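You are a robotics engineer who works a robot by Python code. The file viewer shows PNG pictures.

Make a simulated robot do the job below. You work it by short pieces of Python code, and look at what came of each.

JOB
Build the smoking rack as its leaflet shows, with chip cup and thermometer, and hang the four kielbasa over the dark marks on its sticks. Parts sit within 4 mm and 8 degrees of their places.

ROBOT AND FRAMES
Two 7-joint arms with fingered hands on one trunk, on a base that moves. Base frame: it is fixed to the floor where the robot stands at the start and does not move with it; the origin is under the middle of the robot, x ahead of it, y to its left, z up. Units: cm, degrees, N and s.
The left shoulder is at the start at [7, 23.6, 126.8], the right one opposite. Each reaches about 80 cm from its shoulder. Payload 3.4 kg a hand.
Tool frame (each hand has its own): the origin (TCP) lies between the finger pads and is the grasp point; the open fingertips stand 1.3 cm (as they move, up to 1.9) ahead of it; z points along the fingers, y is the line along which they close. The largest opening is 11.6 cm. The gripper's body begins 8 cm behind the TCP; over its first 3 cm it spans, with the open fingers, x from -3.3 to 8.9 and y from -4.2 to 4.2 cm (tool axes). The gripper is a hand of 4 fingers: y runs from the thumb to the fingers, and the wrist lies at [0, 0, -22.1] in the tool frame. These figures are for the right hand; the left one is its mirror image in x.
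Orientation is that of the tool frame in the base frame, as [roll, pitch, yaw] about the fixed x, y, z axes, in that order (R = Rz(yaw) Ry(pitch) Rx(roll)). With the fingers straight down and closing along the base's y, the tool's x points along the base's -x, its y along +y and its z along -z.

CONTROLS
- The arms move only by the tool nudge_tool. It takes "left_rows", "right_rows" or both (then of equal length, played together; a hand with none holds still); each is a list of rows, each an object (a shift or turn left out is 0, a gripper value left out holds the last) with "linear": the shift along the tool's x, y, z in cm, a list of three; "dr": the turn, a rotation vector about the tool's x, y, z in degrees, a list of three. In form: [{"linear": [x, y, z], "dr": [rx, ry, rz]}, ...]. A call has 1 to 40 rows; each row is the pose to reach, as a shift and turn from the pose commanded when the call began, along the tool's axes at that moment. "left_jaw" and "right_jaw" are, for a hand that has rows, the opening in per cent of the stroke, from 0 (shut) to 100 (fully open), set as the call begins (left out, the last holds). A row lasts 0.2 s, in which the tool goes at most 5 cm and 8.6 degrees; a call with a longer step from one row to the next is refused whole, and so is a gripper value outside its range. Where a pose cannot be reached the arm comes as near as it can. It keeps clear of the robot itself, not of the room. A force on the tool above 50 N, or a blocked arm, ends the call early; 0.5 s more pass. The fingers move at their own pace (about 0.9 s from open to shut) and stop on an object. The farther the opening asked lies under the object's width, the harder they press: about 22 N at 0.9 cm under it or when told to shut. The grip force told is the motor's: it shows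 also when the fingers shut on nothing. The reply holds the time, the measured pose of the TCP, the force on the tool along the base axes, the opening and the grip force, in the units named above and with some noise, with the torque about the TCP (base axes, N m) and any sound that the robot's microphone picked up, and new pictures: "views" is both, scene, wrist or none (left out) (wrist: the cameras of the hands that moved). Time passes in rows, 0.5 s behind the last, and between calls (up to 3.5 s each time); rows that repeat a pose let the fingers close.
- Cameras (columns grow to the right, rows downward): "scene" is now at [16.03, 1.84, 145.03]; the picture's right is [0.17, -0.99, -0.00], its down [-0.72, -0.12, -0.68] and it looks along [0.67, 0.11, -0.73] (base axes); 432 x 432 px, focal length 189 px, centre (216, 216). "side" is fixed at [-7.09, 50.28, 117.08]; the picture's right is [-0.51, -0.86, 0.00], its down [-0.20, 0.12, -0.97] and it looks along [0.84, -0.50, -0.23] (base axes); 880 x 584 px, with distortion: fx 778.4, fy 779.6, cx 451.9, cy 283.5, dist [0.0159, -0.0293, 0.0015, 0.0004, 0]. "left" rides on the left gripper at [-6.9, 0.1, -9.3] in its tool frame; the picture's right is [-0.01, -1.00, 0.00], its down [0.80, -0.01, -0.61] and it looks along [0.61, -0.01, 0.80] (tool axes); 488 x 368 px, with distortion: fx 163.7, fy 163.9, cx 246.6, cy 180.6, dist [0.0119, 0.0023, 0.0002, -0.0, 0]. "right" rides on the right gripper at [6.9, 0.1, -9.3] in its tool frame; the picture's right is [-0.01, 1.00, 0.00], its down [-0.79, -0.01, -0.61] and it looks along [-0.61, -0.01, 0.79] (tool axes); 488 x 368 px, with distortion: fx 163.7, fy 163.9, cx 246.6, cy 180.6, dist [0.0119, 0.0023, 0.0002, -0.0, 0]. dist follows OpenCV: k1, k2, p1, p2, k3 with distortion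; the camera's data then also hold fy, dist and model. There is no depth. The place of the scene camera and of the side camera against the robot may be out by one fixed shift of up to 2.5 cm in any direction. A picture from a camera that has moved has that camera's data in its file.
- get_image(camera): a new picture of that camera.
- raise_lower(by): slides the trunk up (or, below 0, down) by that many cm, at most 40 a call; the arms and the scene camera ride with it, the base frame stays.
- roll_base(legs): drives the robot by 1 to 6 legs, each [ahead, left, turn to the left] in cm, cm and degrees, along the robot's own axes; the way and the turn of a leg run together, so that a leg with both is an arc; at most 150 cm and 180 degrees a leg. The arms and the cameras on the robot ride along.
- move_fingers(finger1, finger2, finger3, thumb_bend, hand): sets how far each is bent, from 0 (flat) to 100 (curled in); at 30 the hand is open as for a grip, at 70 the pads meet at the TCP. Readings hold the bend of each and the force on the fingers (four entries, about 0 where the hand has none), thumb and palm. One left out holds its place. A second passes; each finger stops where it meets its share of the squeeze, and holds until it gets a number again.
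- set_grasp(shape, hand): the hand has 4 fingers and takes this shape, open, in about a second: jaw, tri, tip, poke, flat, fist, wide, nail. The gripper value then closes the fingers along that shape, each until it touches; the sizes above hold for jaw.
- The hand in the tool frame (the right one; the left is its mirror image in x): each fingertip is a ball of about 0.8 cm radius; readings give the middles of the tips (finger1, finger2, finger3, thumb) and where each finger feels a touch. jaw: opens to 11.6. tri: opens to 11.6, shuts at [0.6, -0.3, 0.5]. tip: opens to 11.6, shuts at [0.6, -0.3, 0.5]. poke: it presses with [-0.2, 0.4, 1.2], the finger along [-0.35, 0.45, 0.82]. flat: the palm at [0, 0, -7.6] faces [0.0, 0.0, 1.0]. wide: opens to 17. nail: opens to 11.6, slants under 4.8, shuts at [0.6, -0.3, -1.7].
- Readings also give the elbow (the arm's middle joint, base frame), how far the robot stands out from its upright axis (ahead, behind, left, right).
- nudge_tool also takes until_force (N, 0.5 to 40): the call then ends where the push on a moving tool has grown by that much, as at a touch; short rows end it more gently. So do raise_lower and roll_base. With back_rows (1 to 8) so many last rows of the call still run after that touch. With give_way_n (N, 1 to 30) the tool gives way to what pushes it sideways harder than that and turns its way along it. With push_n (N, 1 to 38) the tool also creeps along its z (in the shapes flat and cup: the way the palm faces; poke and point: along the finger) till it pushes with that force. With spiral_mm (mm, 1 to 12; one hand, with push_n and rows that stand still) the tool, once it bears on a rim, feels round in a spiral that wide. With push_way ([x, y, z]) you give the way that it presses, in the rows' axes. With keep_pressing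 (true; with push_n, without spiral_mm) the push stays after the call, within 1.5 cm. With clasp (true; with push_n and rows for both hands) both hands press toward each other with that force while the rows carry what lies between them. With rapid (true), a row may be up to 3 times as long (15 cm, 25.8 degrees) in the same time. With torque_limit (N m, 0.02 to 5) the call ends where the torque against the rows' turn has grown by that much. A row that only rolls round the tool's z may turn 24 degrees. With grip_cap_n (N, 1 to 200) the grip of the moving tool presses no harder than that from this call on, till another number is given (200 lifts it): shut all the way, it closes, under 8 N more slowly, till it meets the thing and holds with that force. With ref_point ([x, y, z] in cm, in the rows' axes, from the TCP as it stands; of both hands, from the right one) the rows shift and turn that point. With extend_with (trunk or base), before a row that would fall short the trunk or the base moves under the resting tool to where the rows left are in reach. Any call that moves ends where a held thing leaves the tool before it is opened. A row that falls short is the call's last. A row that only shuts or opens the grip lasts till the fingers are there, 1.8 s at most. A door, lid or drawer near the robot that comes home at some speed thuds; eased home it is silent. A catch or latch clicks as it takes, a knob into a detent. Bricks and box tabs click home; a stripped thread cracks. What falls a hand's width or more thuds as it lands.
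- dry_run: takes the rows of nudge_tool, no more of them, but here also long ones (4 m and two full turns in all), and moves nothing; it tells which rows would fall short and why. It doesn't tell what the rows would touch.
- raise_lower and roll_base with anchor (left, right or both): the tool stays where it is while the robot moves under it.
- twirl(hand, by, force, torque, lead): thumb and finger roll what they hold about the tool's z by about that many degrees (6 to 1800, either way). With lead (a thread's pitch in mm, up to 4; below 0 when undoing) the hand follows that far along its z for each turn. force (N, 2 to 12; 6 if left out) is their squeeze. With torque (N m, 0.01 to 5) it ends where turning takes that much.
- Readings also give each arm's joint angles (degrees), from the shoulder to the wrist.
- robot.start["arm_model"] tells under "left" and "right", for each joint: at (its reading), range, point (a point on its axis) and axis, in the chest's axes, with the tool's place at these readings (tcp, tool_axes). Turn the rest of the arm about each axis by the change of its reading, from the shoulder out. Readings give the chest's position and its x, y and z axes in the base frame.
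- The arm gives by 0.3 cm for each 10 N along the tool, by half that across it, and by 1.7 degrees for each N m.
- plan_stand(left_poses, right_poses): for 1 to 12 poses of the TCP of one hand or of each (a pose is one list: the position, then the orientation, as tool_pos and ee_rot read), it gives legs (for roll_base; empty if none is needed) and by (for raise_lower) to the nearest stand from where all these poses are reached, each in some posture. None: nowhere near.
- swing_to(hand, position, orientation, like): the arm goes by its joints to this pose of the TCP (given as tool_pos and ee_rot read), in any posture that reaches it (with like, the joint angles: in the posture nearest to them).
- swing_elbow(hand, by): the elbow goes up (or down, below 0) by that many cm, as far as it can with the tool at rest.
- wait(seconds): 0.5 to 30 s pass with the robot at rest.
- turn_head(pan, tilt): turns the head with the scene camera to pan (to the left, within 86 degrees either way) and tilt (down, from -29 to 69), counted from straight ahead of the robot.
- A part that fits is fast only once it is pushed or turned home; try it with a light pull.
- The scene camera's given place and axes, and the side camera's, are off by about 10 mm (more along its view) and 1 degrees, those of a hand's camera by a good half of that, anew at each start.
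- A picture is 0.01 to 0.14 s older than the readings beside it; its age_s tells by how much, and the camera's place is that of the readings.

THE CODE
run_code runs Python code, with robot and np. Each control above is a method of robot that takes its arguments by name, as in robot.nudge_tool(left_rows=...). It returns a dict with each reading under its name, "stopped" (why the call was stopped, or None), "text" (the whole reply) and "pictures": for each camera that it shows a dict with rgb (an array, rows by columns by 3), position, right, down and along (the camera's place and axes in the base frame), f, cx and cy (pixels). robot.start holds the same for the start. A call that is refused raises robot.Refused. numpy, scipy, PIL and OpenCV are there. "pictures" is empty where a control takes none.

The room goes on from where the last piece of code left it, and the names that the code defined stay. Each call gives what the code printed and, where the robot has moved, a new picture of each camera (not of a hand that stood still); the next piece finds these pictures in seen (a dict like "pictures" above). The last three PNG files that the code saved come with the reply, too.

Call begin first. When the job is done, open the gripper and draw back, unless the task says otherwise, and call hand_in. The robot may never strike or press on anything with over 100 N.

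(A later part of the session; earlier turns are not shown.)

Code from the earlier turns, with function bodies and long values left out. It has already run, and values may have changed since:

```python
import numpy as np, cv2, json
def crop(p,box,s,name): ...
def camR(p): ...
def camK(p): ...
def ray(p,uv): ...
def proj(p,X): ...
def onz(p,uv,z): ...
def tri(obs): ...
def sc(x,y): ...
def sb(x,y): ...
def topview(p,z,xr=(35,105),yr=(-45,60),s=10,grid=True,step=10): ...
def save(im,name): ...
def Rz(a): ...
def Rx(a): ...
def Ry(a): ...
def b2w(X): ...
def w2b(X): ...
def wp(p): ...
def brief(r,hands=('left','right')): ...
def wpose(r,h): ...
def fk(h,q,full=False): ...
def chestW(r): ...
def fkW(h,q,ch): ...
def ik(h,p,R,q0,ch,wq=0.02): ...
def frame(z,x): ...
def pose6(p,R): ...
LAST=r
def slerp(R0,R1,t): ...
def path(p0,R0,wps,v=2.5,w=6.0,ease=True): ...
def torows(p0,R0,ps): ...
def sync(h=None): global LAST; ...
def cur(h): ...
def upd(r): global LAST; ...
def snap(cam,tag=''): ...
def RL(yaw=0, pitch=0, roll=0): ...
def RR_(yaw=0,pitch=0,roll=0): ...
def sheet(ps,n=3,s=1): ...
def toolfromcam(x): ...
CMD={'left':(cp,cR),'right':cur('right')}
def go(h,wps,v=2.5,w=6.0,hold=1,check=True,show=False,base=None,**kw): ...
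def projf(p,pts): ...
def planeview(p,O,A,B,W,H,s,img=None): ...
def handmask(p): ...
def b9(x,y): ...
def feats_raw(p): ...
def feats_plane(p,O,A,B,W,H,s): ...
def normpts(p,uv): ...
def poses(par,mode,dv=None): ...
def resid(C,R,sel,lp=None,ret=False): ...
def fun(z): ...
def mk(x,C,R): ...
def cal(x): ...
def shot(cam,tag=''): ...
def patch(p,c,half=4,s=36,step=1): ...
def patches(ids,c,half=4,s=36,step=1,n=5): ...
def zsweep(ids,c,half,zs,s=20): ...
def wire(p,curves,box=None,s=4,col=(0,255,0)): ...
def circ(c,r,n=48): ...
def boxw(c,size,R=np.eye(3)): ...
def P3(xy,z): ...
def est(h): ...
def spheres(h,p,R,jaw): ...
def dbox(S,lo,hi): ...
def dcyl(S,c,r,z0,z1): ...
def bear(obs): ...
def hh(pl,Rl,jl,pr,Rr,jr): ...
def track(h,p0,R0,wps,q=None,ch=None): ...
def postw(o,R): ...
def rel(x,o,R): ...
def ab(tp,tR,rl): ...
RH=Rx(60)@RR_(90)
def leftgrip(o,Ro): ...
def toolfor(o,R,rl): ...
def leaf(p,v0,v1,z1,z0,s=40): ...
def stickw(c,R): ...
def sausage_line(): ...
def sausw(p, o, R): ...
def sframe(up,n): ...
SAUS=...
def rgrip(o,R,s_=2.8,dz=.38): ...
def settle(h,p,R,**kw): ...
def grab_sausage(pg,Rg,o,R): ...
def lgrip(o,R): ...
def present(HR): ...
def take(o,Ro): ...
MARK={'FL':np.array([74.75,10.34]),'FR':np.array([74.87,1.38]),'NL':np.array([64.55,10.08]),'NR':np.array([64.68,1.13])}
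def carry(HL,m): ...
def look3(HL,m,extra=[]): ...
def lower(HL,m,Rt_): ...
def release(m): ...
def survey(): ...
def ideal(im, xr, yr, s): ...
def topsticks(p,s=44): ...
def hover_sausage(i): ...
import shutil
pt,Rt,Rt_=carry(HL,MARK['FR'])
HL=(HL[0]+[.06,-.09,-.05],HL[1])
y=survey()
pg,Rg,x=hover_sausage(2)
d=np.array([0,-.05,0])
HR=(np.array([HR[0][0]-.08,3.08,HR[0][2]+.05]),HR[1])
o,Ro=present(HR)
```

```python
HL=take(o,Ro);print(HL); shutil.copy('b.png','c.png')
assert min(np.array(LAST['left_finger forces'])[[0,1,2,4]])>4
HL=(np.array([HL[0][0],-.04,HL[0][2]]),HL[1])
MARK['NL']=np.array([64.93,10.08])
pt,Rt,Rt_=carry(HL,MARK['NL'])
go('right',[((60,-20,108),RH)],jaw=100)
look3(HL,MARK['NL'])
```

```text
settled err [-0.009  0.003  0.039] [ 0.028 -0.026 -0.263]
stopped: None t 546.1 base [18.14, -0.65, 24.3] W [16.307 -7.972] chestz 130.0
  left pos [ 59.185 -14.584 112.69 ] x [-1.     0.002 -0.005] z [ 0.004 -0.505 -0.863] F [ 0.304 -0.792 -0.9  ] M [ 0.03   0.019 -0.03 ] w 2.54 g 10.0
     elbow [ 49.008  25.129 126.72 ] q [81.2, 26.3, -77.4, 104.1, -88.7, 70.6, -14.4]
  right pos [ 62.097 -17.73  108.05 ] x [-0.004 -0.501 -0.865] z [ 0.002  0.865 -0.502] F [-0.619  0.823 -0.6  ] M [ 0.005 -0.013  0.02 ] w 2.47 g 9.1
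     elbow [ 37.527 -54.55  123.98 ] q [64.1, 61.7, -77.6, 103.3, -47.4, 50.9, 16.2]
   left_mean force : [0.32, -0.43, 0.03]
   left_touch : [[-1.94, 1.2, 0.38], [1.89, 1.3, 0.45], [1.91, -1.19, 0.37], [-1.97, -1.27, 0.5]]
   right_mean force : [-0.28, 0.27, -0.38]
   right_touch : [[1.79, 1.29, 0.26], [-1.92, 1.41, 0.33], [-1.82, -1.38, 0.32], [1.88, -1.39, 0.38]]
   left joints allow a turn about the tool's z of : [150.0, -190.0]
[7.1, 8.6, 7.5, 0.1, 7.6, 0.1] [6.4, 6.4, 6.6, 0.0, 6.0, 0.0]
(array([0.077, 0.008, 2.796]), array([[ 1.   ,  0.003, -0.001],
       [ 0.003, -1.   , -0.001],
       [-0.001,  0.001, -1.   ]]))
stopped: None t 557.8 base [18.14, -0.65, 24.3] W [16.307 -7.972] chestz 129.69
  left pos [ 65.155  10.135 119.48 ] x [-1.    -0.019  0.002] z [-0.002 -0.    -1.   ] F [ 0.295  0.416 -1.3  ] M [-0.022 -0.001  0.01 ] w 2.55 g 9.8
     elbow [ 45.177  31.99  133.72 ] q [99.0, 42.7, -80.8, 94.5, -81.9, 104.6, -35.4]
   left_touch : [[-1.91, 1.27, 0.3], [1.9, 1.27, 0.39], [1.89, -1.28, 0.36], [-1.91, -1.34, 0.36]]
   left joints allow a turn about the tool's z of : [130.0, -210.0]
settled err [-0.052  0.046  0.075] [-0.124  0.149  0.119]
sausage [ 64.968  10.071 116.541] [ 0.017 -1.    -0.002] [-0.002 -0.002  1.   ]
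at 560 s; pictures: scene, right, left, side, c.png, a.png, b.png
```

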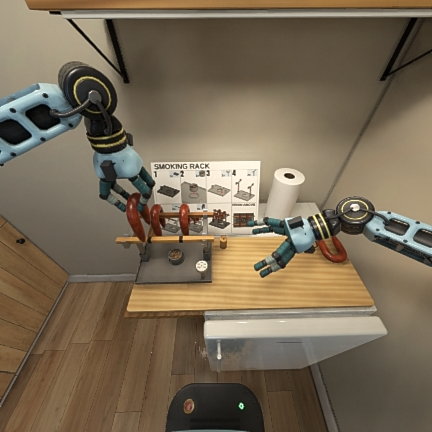

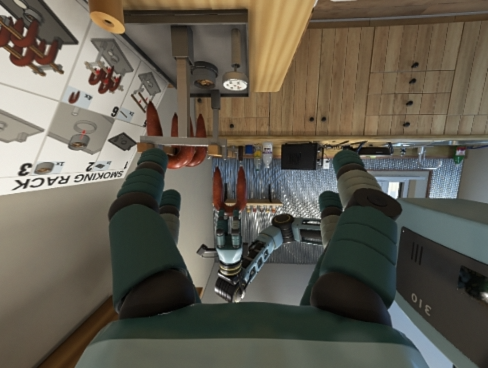

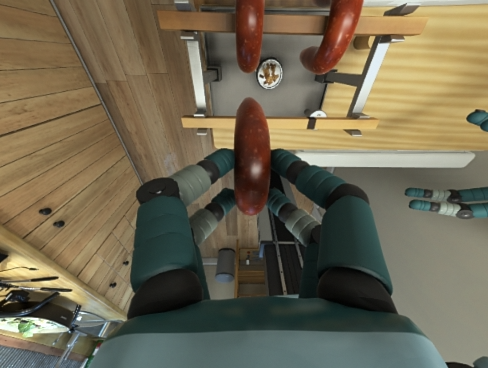

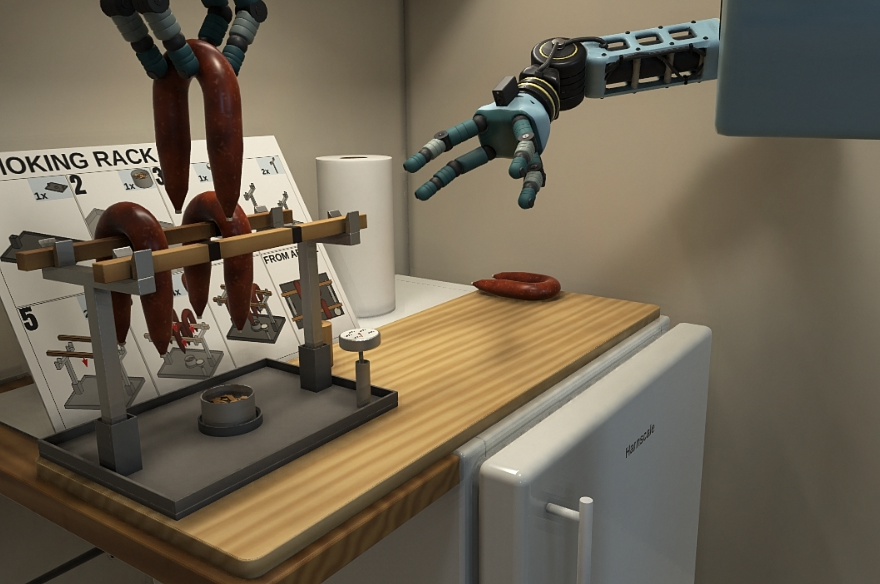

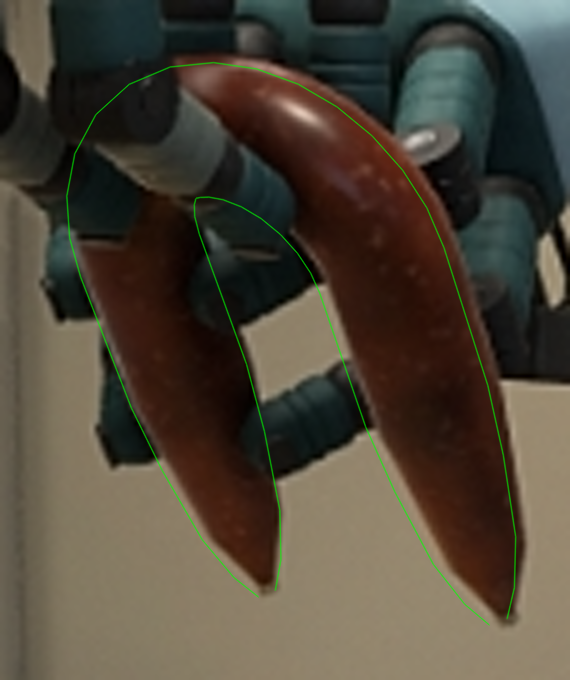

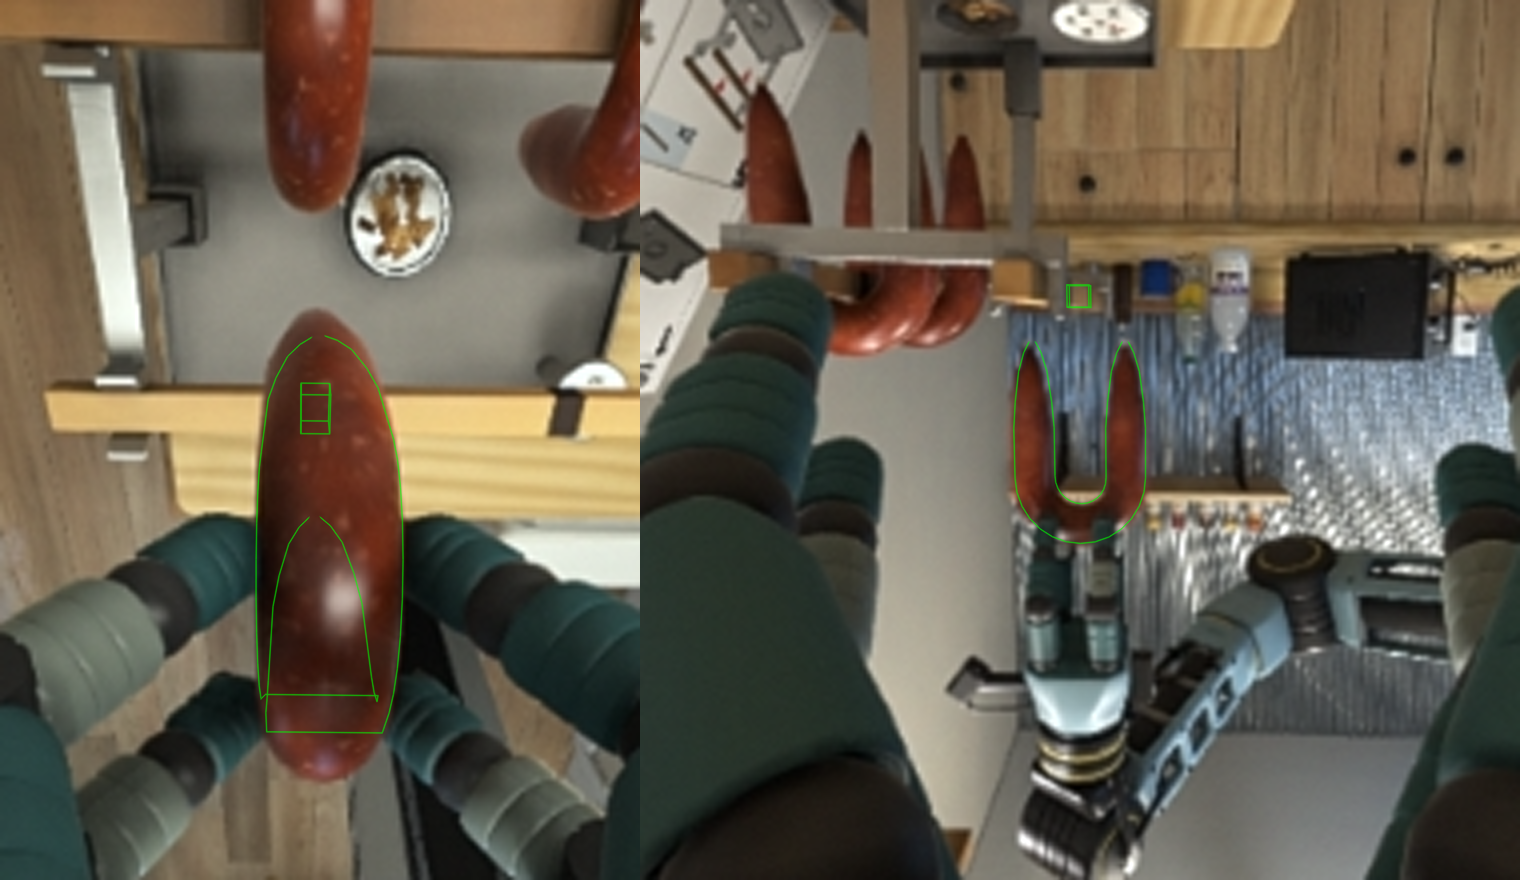

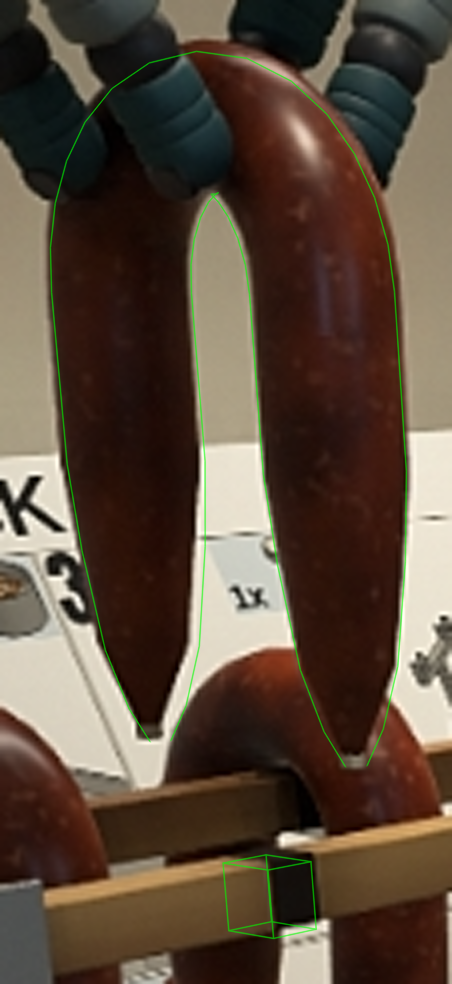

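```python
HL=(HL[0]+[0,0,-.15],HL[1])
o,R=lower(HL,MARK['NL'],Rt_)
```

```text
settled err [ 0.086 -0.047 -0.05 ] [-0.24   0.01   0.203]
stopped: stopped in row 11 (left hand): the force on the tool changed by as much as was asked; the commanded pose now lies on the row's line, as far along as the tool got t 569.5 base [18.14, -0.65, 24.3] W [16.307 -7.972] chestz 129.68
  left pos [ 64.92   10.098 106.76 ] x [-1.    -0.019 -0.   ] z [-0.     0.003 -1.   ] F [0.122 0.274 0.   ] M [-0.007 -0.041 -0.01 ] w 2.55 g 10.4
     elbow [ 44.768  33.136 128.75 ] q [86.4, 45.7, -86.8, 100.0, -92.7, 90.9, -34.6]
   left_touch : [[-1.85, 1.32, 0.29], [1.95, 1.39, 0.35], [1.86, -1.29, 0.39], [-1.91, -1.27, 0.42]]
   left joints allow a turn about the tool's z of : [130.0, -200.0]
   stopped in row 11 (left hand) : the force on the tool changed by as much as was asked; the commanded pose now lies on the row's line, as far along as the tool got
sausage [ 64.896  10.122 104.105] [ 0.015 -1.    -0.004] [-0.    -0.004  1.   ]
at 570 s; pictures: scene, left, side, a.png, b.png
```

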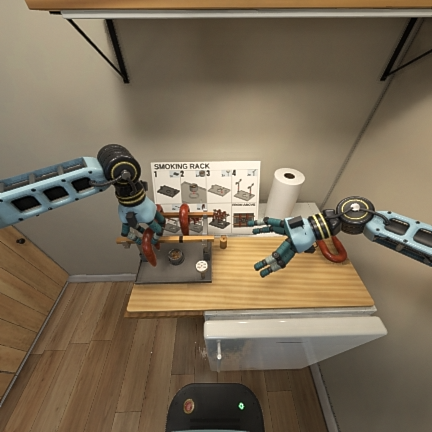

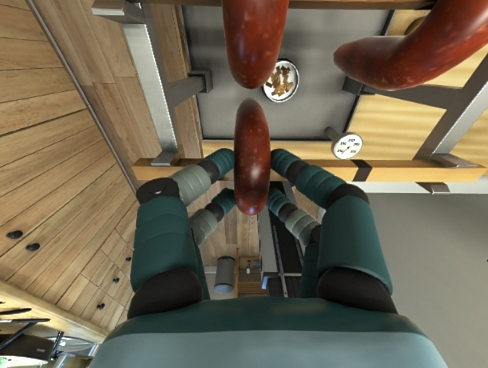

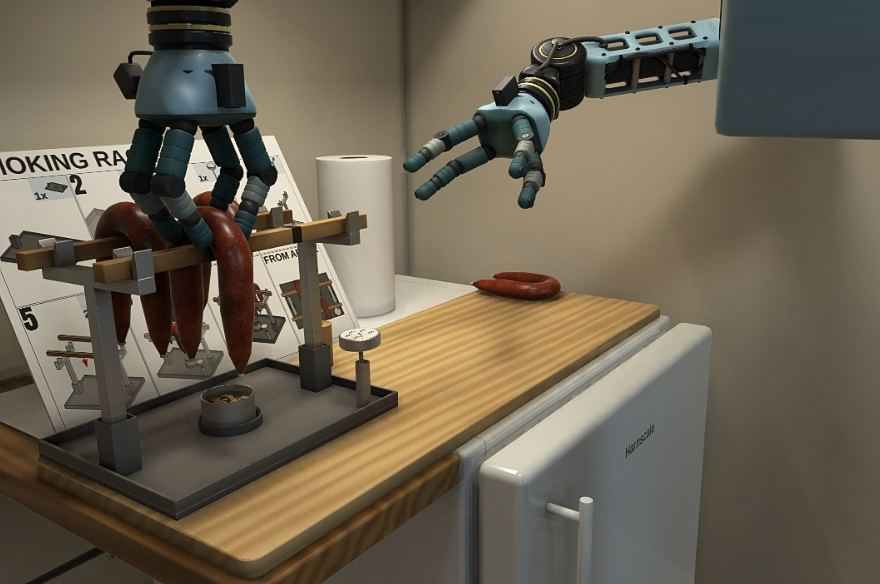

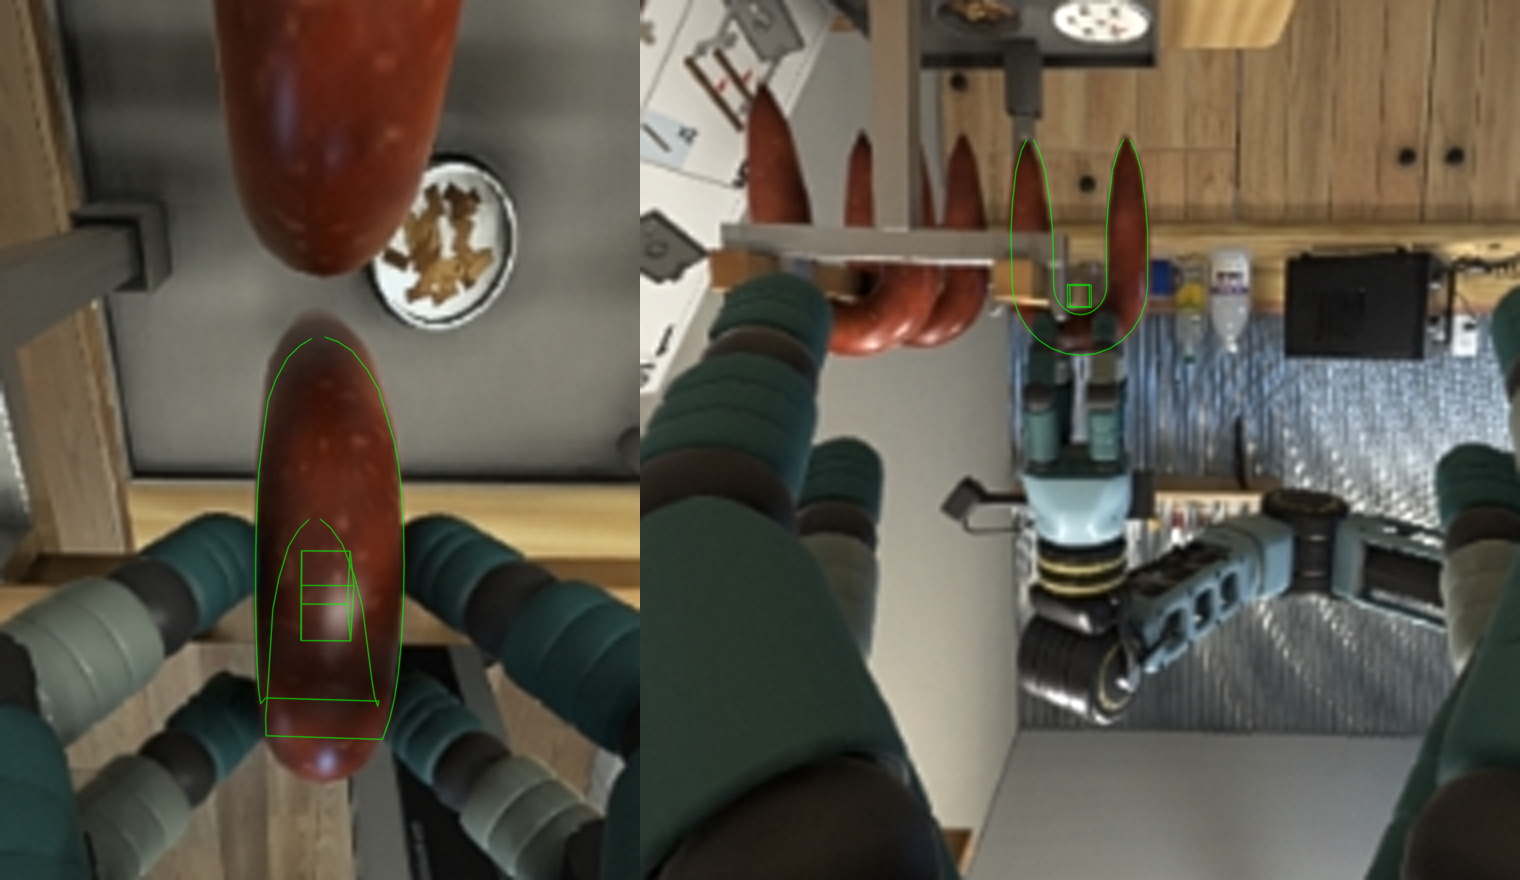

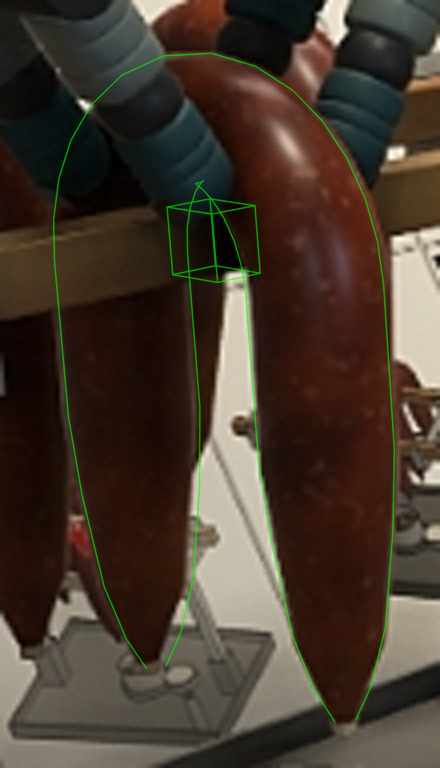

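```python
release(MARK['NL'])
y=survey(); save(topsticks(y),'c.png')
go('left',[((54,10,118),RL(-180))])
go('right',[((64,-24,111),RR_(100))],jaw=33)
def trunk(by):
    r=upd(robot.raise_lower(by=by)); r=upd(robot.wait(seconds=.5))
    for h in('left','right'):
        tp,tR,_=est(h); CMD[h]=(tp,tR)
    brief(r)
trunk(-7)
SAUS[3]=(SAUS[3][0]+[-.12,0,0],SAUS[3][1])
pg,Rg=rgrip(*SAUS[3],2.8)
go('right',[((68,-30,100),Rg)],w=6,hold=0)
print(robot.dry_run(right_rows=torows(*CMD['right'],path(*CMD['right'],[(pg+[0,0,7],Rg),(pg,Rg)])))['text'])
```

```text
stopped: None t 585.1 base [18.14, -0.65, 24.3] W [16.307 -7.972] chestz 122.57
  left pos [ 53.915  10.214 111.03 ] x [-1.    -0.007 -0.003] z [ 0.004 -0.005 -1.   ] F [ 0.193 -0.305  0.2  ] M [ 0.005 -0.013  0.05 ] w 11.56 g 0.1
     elbow [ 40.472  36.789 125.66 ] q [97.4, 56.5, -77.1, 123.6, -75.9, 103.0, -20.4]
  right pos [ 64.005 -23.746 104.1  ] x [ 0.17  -0.985 -0.002] z [-0.007  0.001 -1.   ] F [0.386 0.375 0.1  ] M [0.026 0.01  0.   ] w 3.83 g 0.1
     elbow [ 44.978 -47.796 124.55 ] q [95.1, 42.2, -89.9, 100.3, -85.5, 92.9, 48.3]
   left_mean force : [0.32, 0.27, -0.01]
   right_mean force : [-0.01, 0.34, 0.07]
every row is in reach
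right fingertips at the last pose, as now bent (base frame): [[91.3, -17.5, 87.9], [87.9, -19.1, 87.9], [85.6, -14.2, 87.9], [88.9, -12.6, 87.9]]
at 588 s; pictures: scene, right, left, side, a.png, b.png, c.png
```

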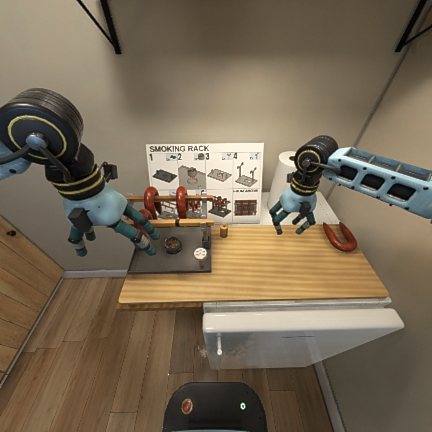

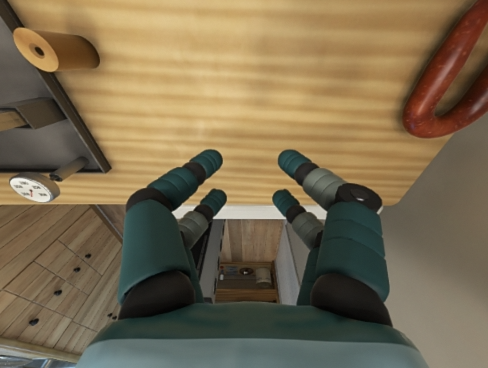

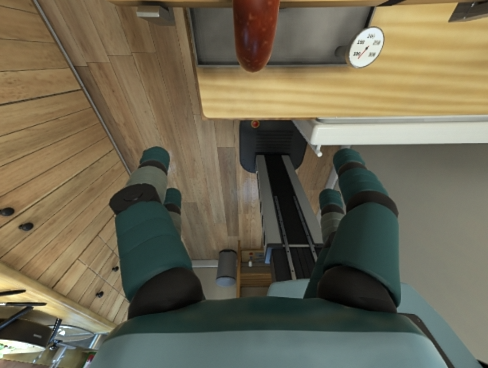

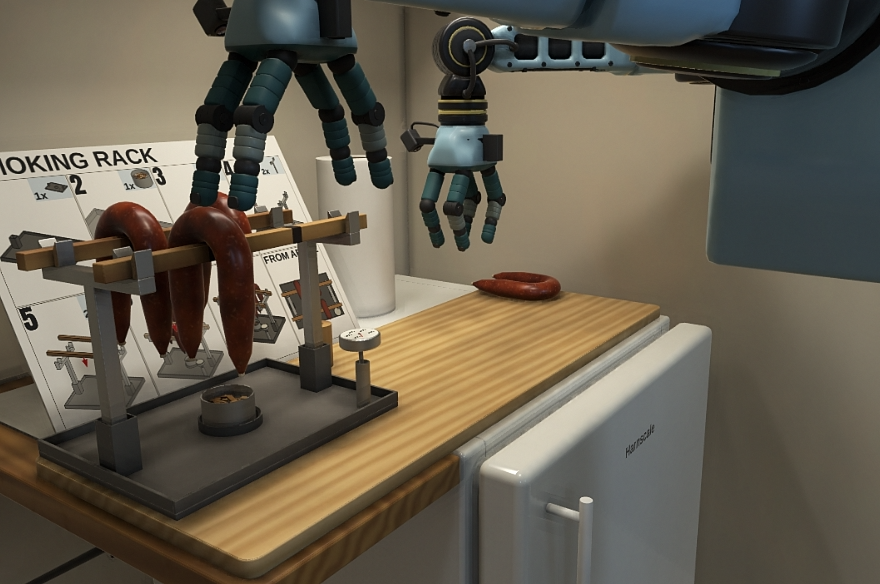

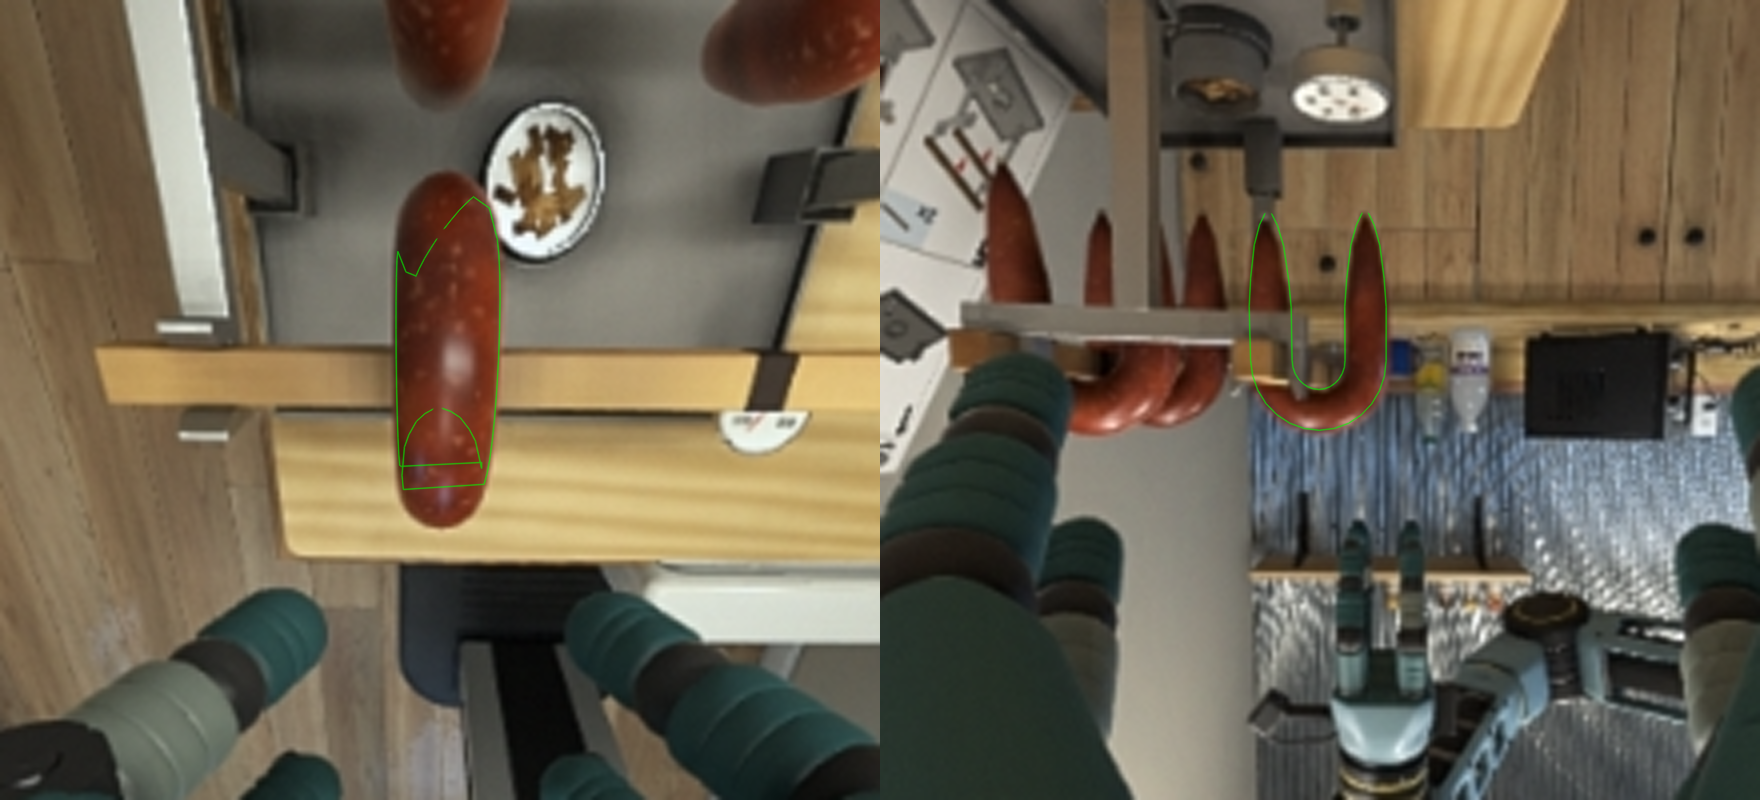

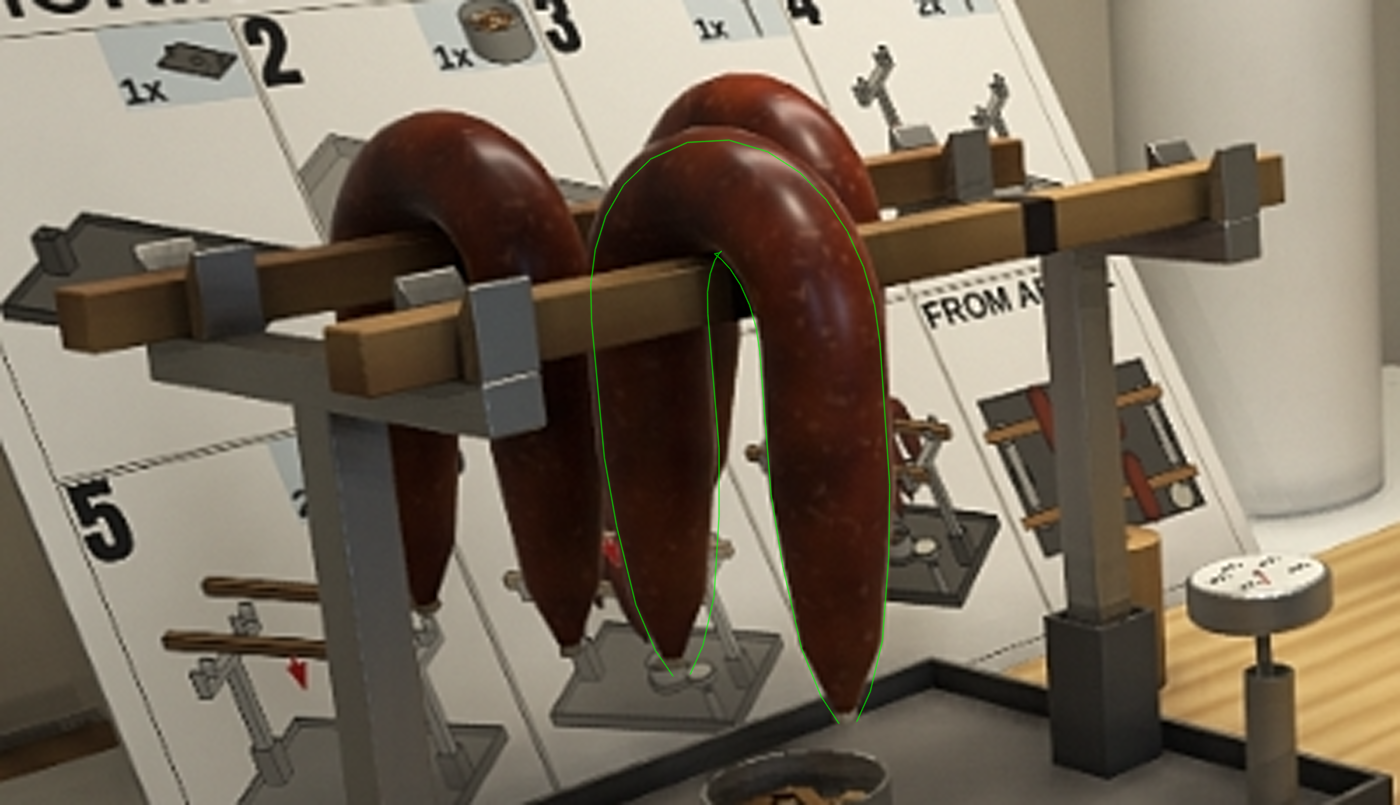

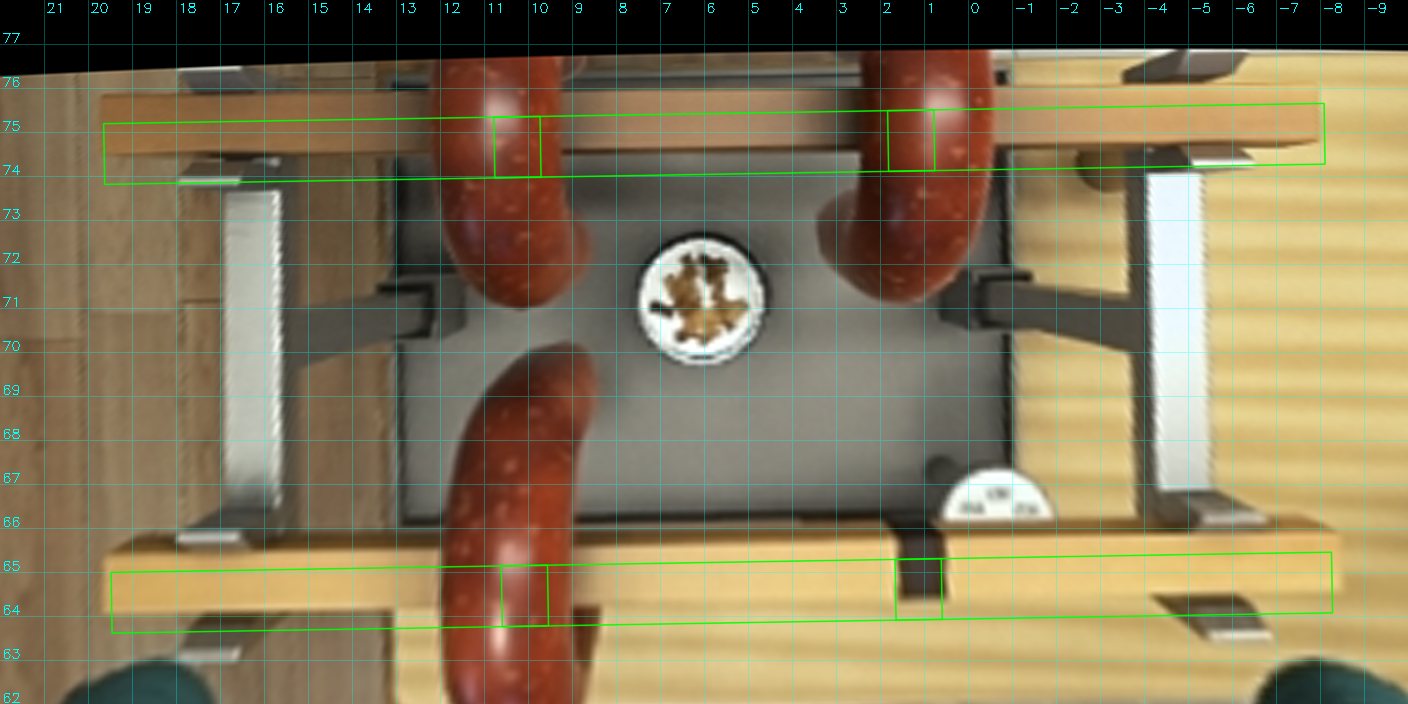

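```python
r=go('right',[((72,-42,97),Rg),(pg+[0,0,7],Rg),(pg+[0,0,5],Rg)],v=1.6)
x=settle('right',pg+[0,0,5],Rg); brief(LAST,('right',));print('outer v',-7.97-LAST['stands out'][3])
save(wire(x,sausw(x,*SAUS[3]),box=(150,20,420,260),s=4),'a.png')
```

```text
settled err [ 0.012 -0.108 -0.031] [0.06  0.219 0.193]
stopped: None t 594.5 base [18.14, -0.65, 24.3] W [16.307 -7.972] chestz 122.68
  right pos [ 74.338 -50.25   93.49 ] x [1.    0.012 0.003] z [ 0.004 -0.002 -1.   ] F [ 0.407  0.914 -0.4  ] M [-0.013 -0.005  0.01 ] w 3.83 g 0.1
     elbow [ 43.488 -50.11  120.34 ] q [82.9, 47.6, -91.5, 52.6, -89.8, 81.4, -85.8]
   right joints allow a turn about the tool's z of : [260.0, -80.0]
outer v -56.47
at 594 s; pictures: scene, right, side, a.png
```

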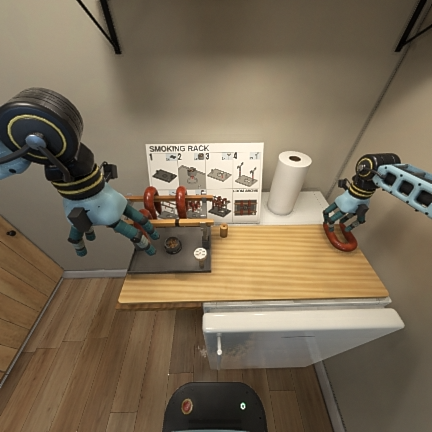

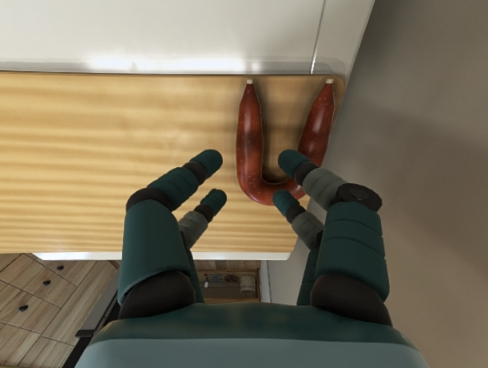

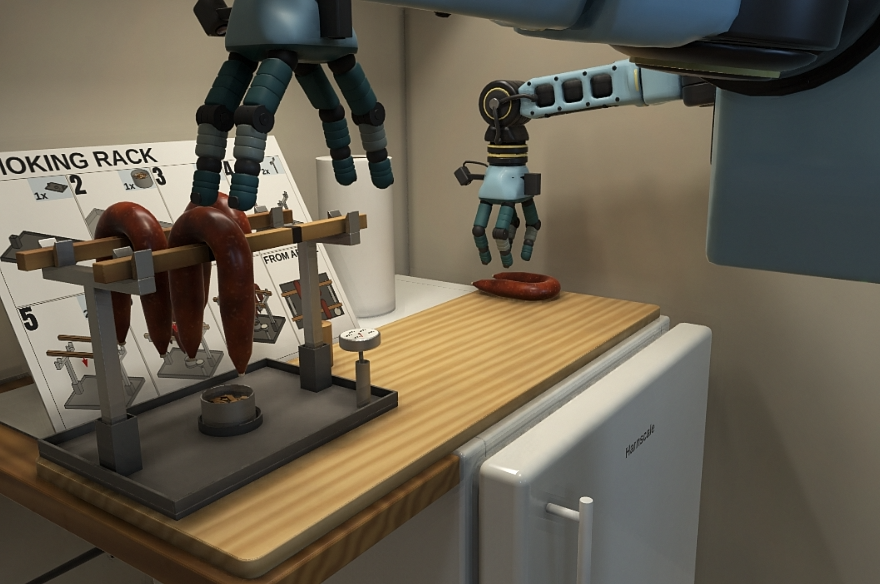

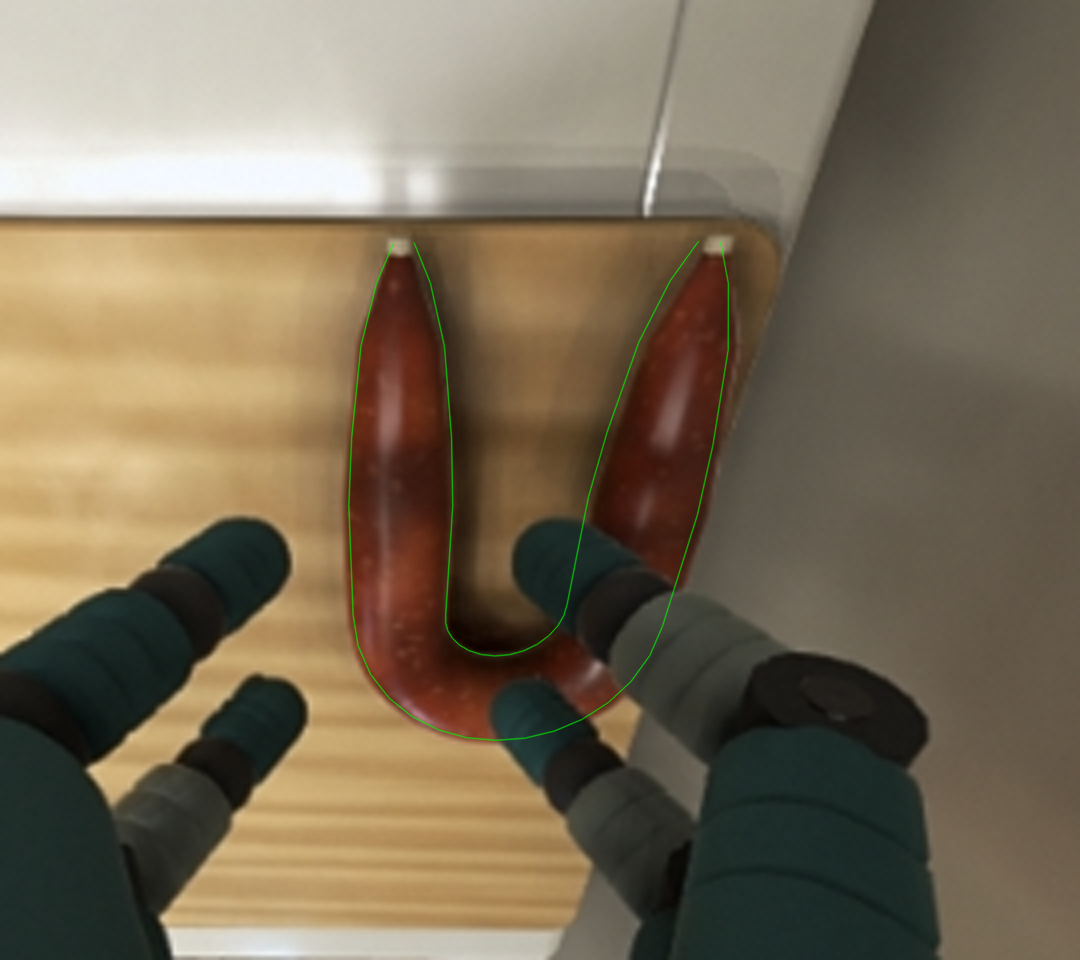

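```python
d=np.array([0,.07,0])
HR=grab_sausage(pg+d,Rg,SAUS[3][0]+d,SAUS[3][1]); print(HR)
shutil.copy('a.png','c.png')
HR=(np.array([HR[0][0]-.08,3.08,HR[0][2]+.05]),HR[1])
r=go('right',[((72,-46,94),None),((67,-30,96),RR_(175))],v=1.8,w=5,hold=0); print('outer v',-7.97-r['stands out'][3])
trunk(7.5)
go('right',[((62,-25,106),RR_(90))],v=2,w=5,hold=0)
o,Ro=present(HR)
```

```text
stopped: None t 597.6 base [18.14, -0.65, 24.3] W [16.307 -7.972] chestz 122.68
  right pos [ 74.292 -50.329  88.36 ] x [ 1.     0.021 -0.01 ] z [-0.01 -0.   -1.  ] F [-0.934 -0.131 -0.7  ] M [ 0.026  0.01  -0.02 ] w 3.83 g 0.1
     elbow [ 44.352 -48.218 117.75 ] q [77.4, 43.1, -91.6, 44.9, -89.2, 76.6, -89.5]
   right joints allow a turn about the tool's z of : [260.0, -80.0]
stopped: None t 600.5 base [18.14, -0.65, 24.3] W [16.307 -7.972] chestz 122.68
  right pos [ 74.278 -50.311  88.35 ] x [ 1.     0.023 -0.009] z [-0.009  0.002 -1.   ] F [0.701 0.345 0.2  ] M [ 0.037 -0.016  0.   ] w 2.51 g 8.9
     elbow [ 44.679 -48.32  117.81 ] q [77.4, 43.3, -91.6, 45.3, -89.2, 76.6, -89.4]
   left_mean force : [0.04, -0.02, 0.02]
   right_mean force : [-0.14, -0.03, 0.06]
   right_touch : [[1.86, 1.31, 0.43], [-1.98, 1.35, 0.35], [-1.92, -1.29, 0.4], [1.84, -1.32, 0.44]]
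   right joints allow a turn about the tool's z of : [260.0, -80.0]
[7.1, 6.8, 6.9, 0.0, 7.2, 0.0] [[1.92, 1.78, 0.38], [-1.87, 1.85, 0.48], [-1.9, -1.92, 0.37], [1.8, -1.9, 0.35]]
stopped: None t 602.6 base [18.14, -0.65, 24.3] W [16.307 -7.972] chestz 122.68
  right pos [ 74.328 -50.519  91.35 ] x [ 1.     0.021 -0.007] z [-0.007  0.003 -1.   ] F [-0.335 -0.507 -2.   ] M [ 0.028 -0.035  0.   ] w 2.51 g 8.8
     elbow [ 44.127 -49.289 119.26 ] q [80.6, 45.5, -91.2, 48.7, -89.6, 80.0, -88.2]
   left_mean force : [0.04, -0.14, 0.23]
   right_mean force : [0.03, -0.29, -1.3]
   right_touch : [[1.86, 1.27, 0.46], [-1.93, 1.33, 0.35], [-1.87, -1.35, 0.4], [1.8, -1.29, 0.36]]
   right joints allow a turn about the tool's z of : [260.0, -80.0]
(array([-2.876,  2.939,  0.336]), array([[-0.005, -0.009, -1.   ],
       [ 1.   , -0.001, -0.005],
       [-0.001, -1.   ,  0.009]]))
outer v -56.37
stopped: None t 608.8 base [18.14, -0.65, 24.3] W [16.307 -7.972] chestz 129.82
  left pos [ 54.074  10.077 118.55 ] x [-1.    -0.007 -0.003] z [ 0.004 -0.005 -1.   ] F [-0.132 -0.051  0.7  ] M [ 0.019 -0.03  -0.02 ] w 11.56 g 0.0
     elbow [ 40.436  36.707 132.65 ] q [97.9, 56.3, -76.9, 123.3, -75.4, 103.4, -20.4]
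  right pos [ 67.038 -30.186 103.3  ] x [ 0.996 -0.084 -0.009] z [-0.008  0.004 -1.   ] F [-0.812  0.143 -0.9  ] M [ 0.046 -0.02  -0.02 ] w 2.51 g 8.8
     elbow [ 44.249 -49.606 128.58 ] q [87.1, 47.3, -93.1, 93.2, -92.0, 85.1, -39.2]
   left_mean force : [-0.44, -0.38, 0.31]
   right_mean force : [-0.4, 0.21, -1.48]
   right_touch : [[1.92, 1.27, 0.43], [-1.98, 1.33, 0.51], [-1.86, -1.35, 0.37], [1.87, -1.31, 0.37]]
stopped: None t 615.8 base [18.14, -0.65, 24.3] W [16.307 -7.972] chestz 129.88
  right pos [ 62.066 -17.825 108.07 ] x [ 0.003 -0.5   -0.866] z [ 0.001  0.866 -0.5  ] F [-0.975 -0.223 -2.2  ] M [-0.012 -0.027 -0.01 ] w 2.45 g 9.2
     elbow [ 37.036 -54.473 122.91 ] q [60.1, 61.6, -72.5, 103.6, -49.6, 52.4, 17.3]
   right_touch : [[1.8, 1.19, 0.36], [-1.91, 1.32, 0.37], [-1.73, -1.32, 0.52], [1.89, -1.29, 0.43]]
   right joints allow a turn about the tool's z of : [190.0, -200.0]
outer v -61.37
[ 58.967 -16.14  110.437] [[-1.    -0.001  0.002]
 [ 0.002 -0.862  0.507]
 [ 0.002  0.507  0.862]]
settled err [-0.037  0.05  -0.036] [ 0.043  0.007 -0.232]
stopped: None t 620.5 base [18.14, -0.65, 24.3] W [16.307 -7.972] chestz 129.8
  left pos [ 59.062 -11.934 117.7  ] x [-1.    -0.002  0.002] z [-0.001 -0.509 -0.861] F [ 0.173  0.142 -0.6  ] M [-0.017 -0.014 -0.03 ] w 4.86 g 0.1
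     elbow [ 48.094  27.134 130.05 ] q [89.1, 31.2, -76.5, 106.0, -79.4, 73.1, -15.1]
   right_touch : [[1.88, 1.12, 0.38], [-1.89, 1.31, 0.35], [-1.79, -1.33, 0.4], [1.98, -1.39, 0.47]]
   left joints allow a turn about the tool's z of : [150.0, -190.0]
at 621 s; pictures: scene, right, left, side, c.png, a.png, b.png
```

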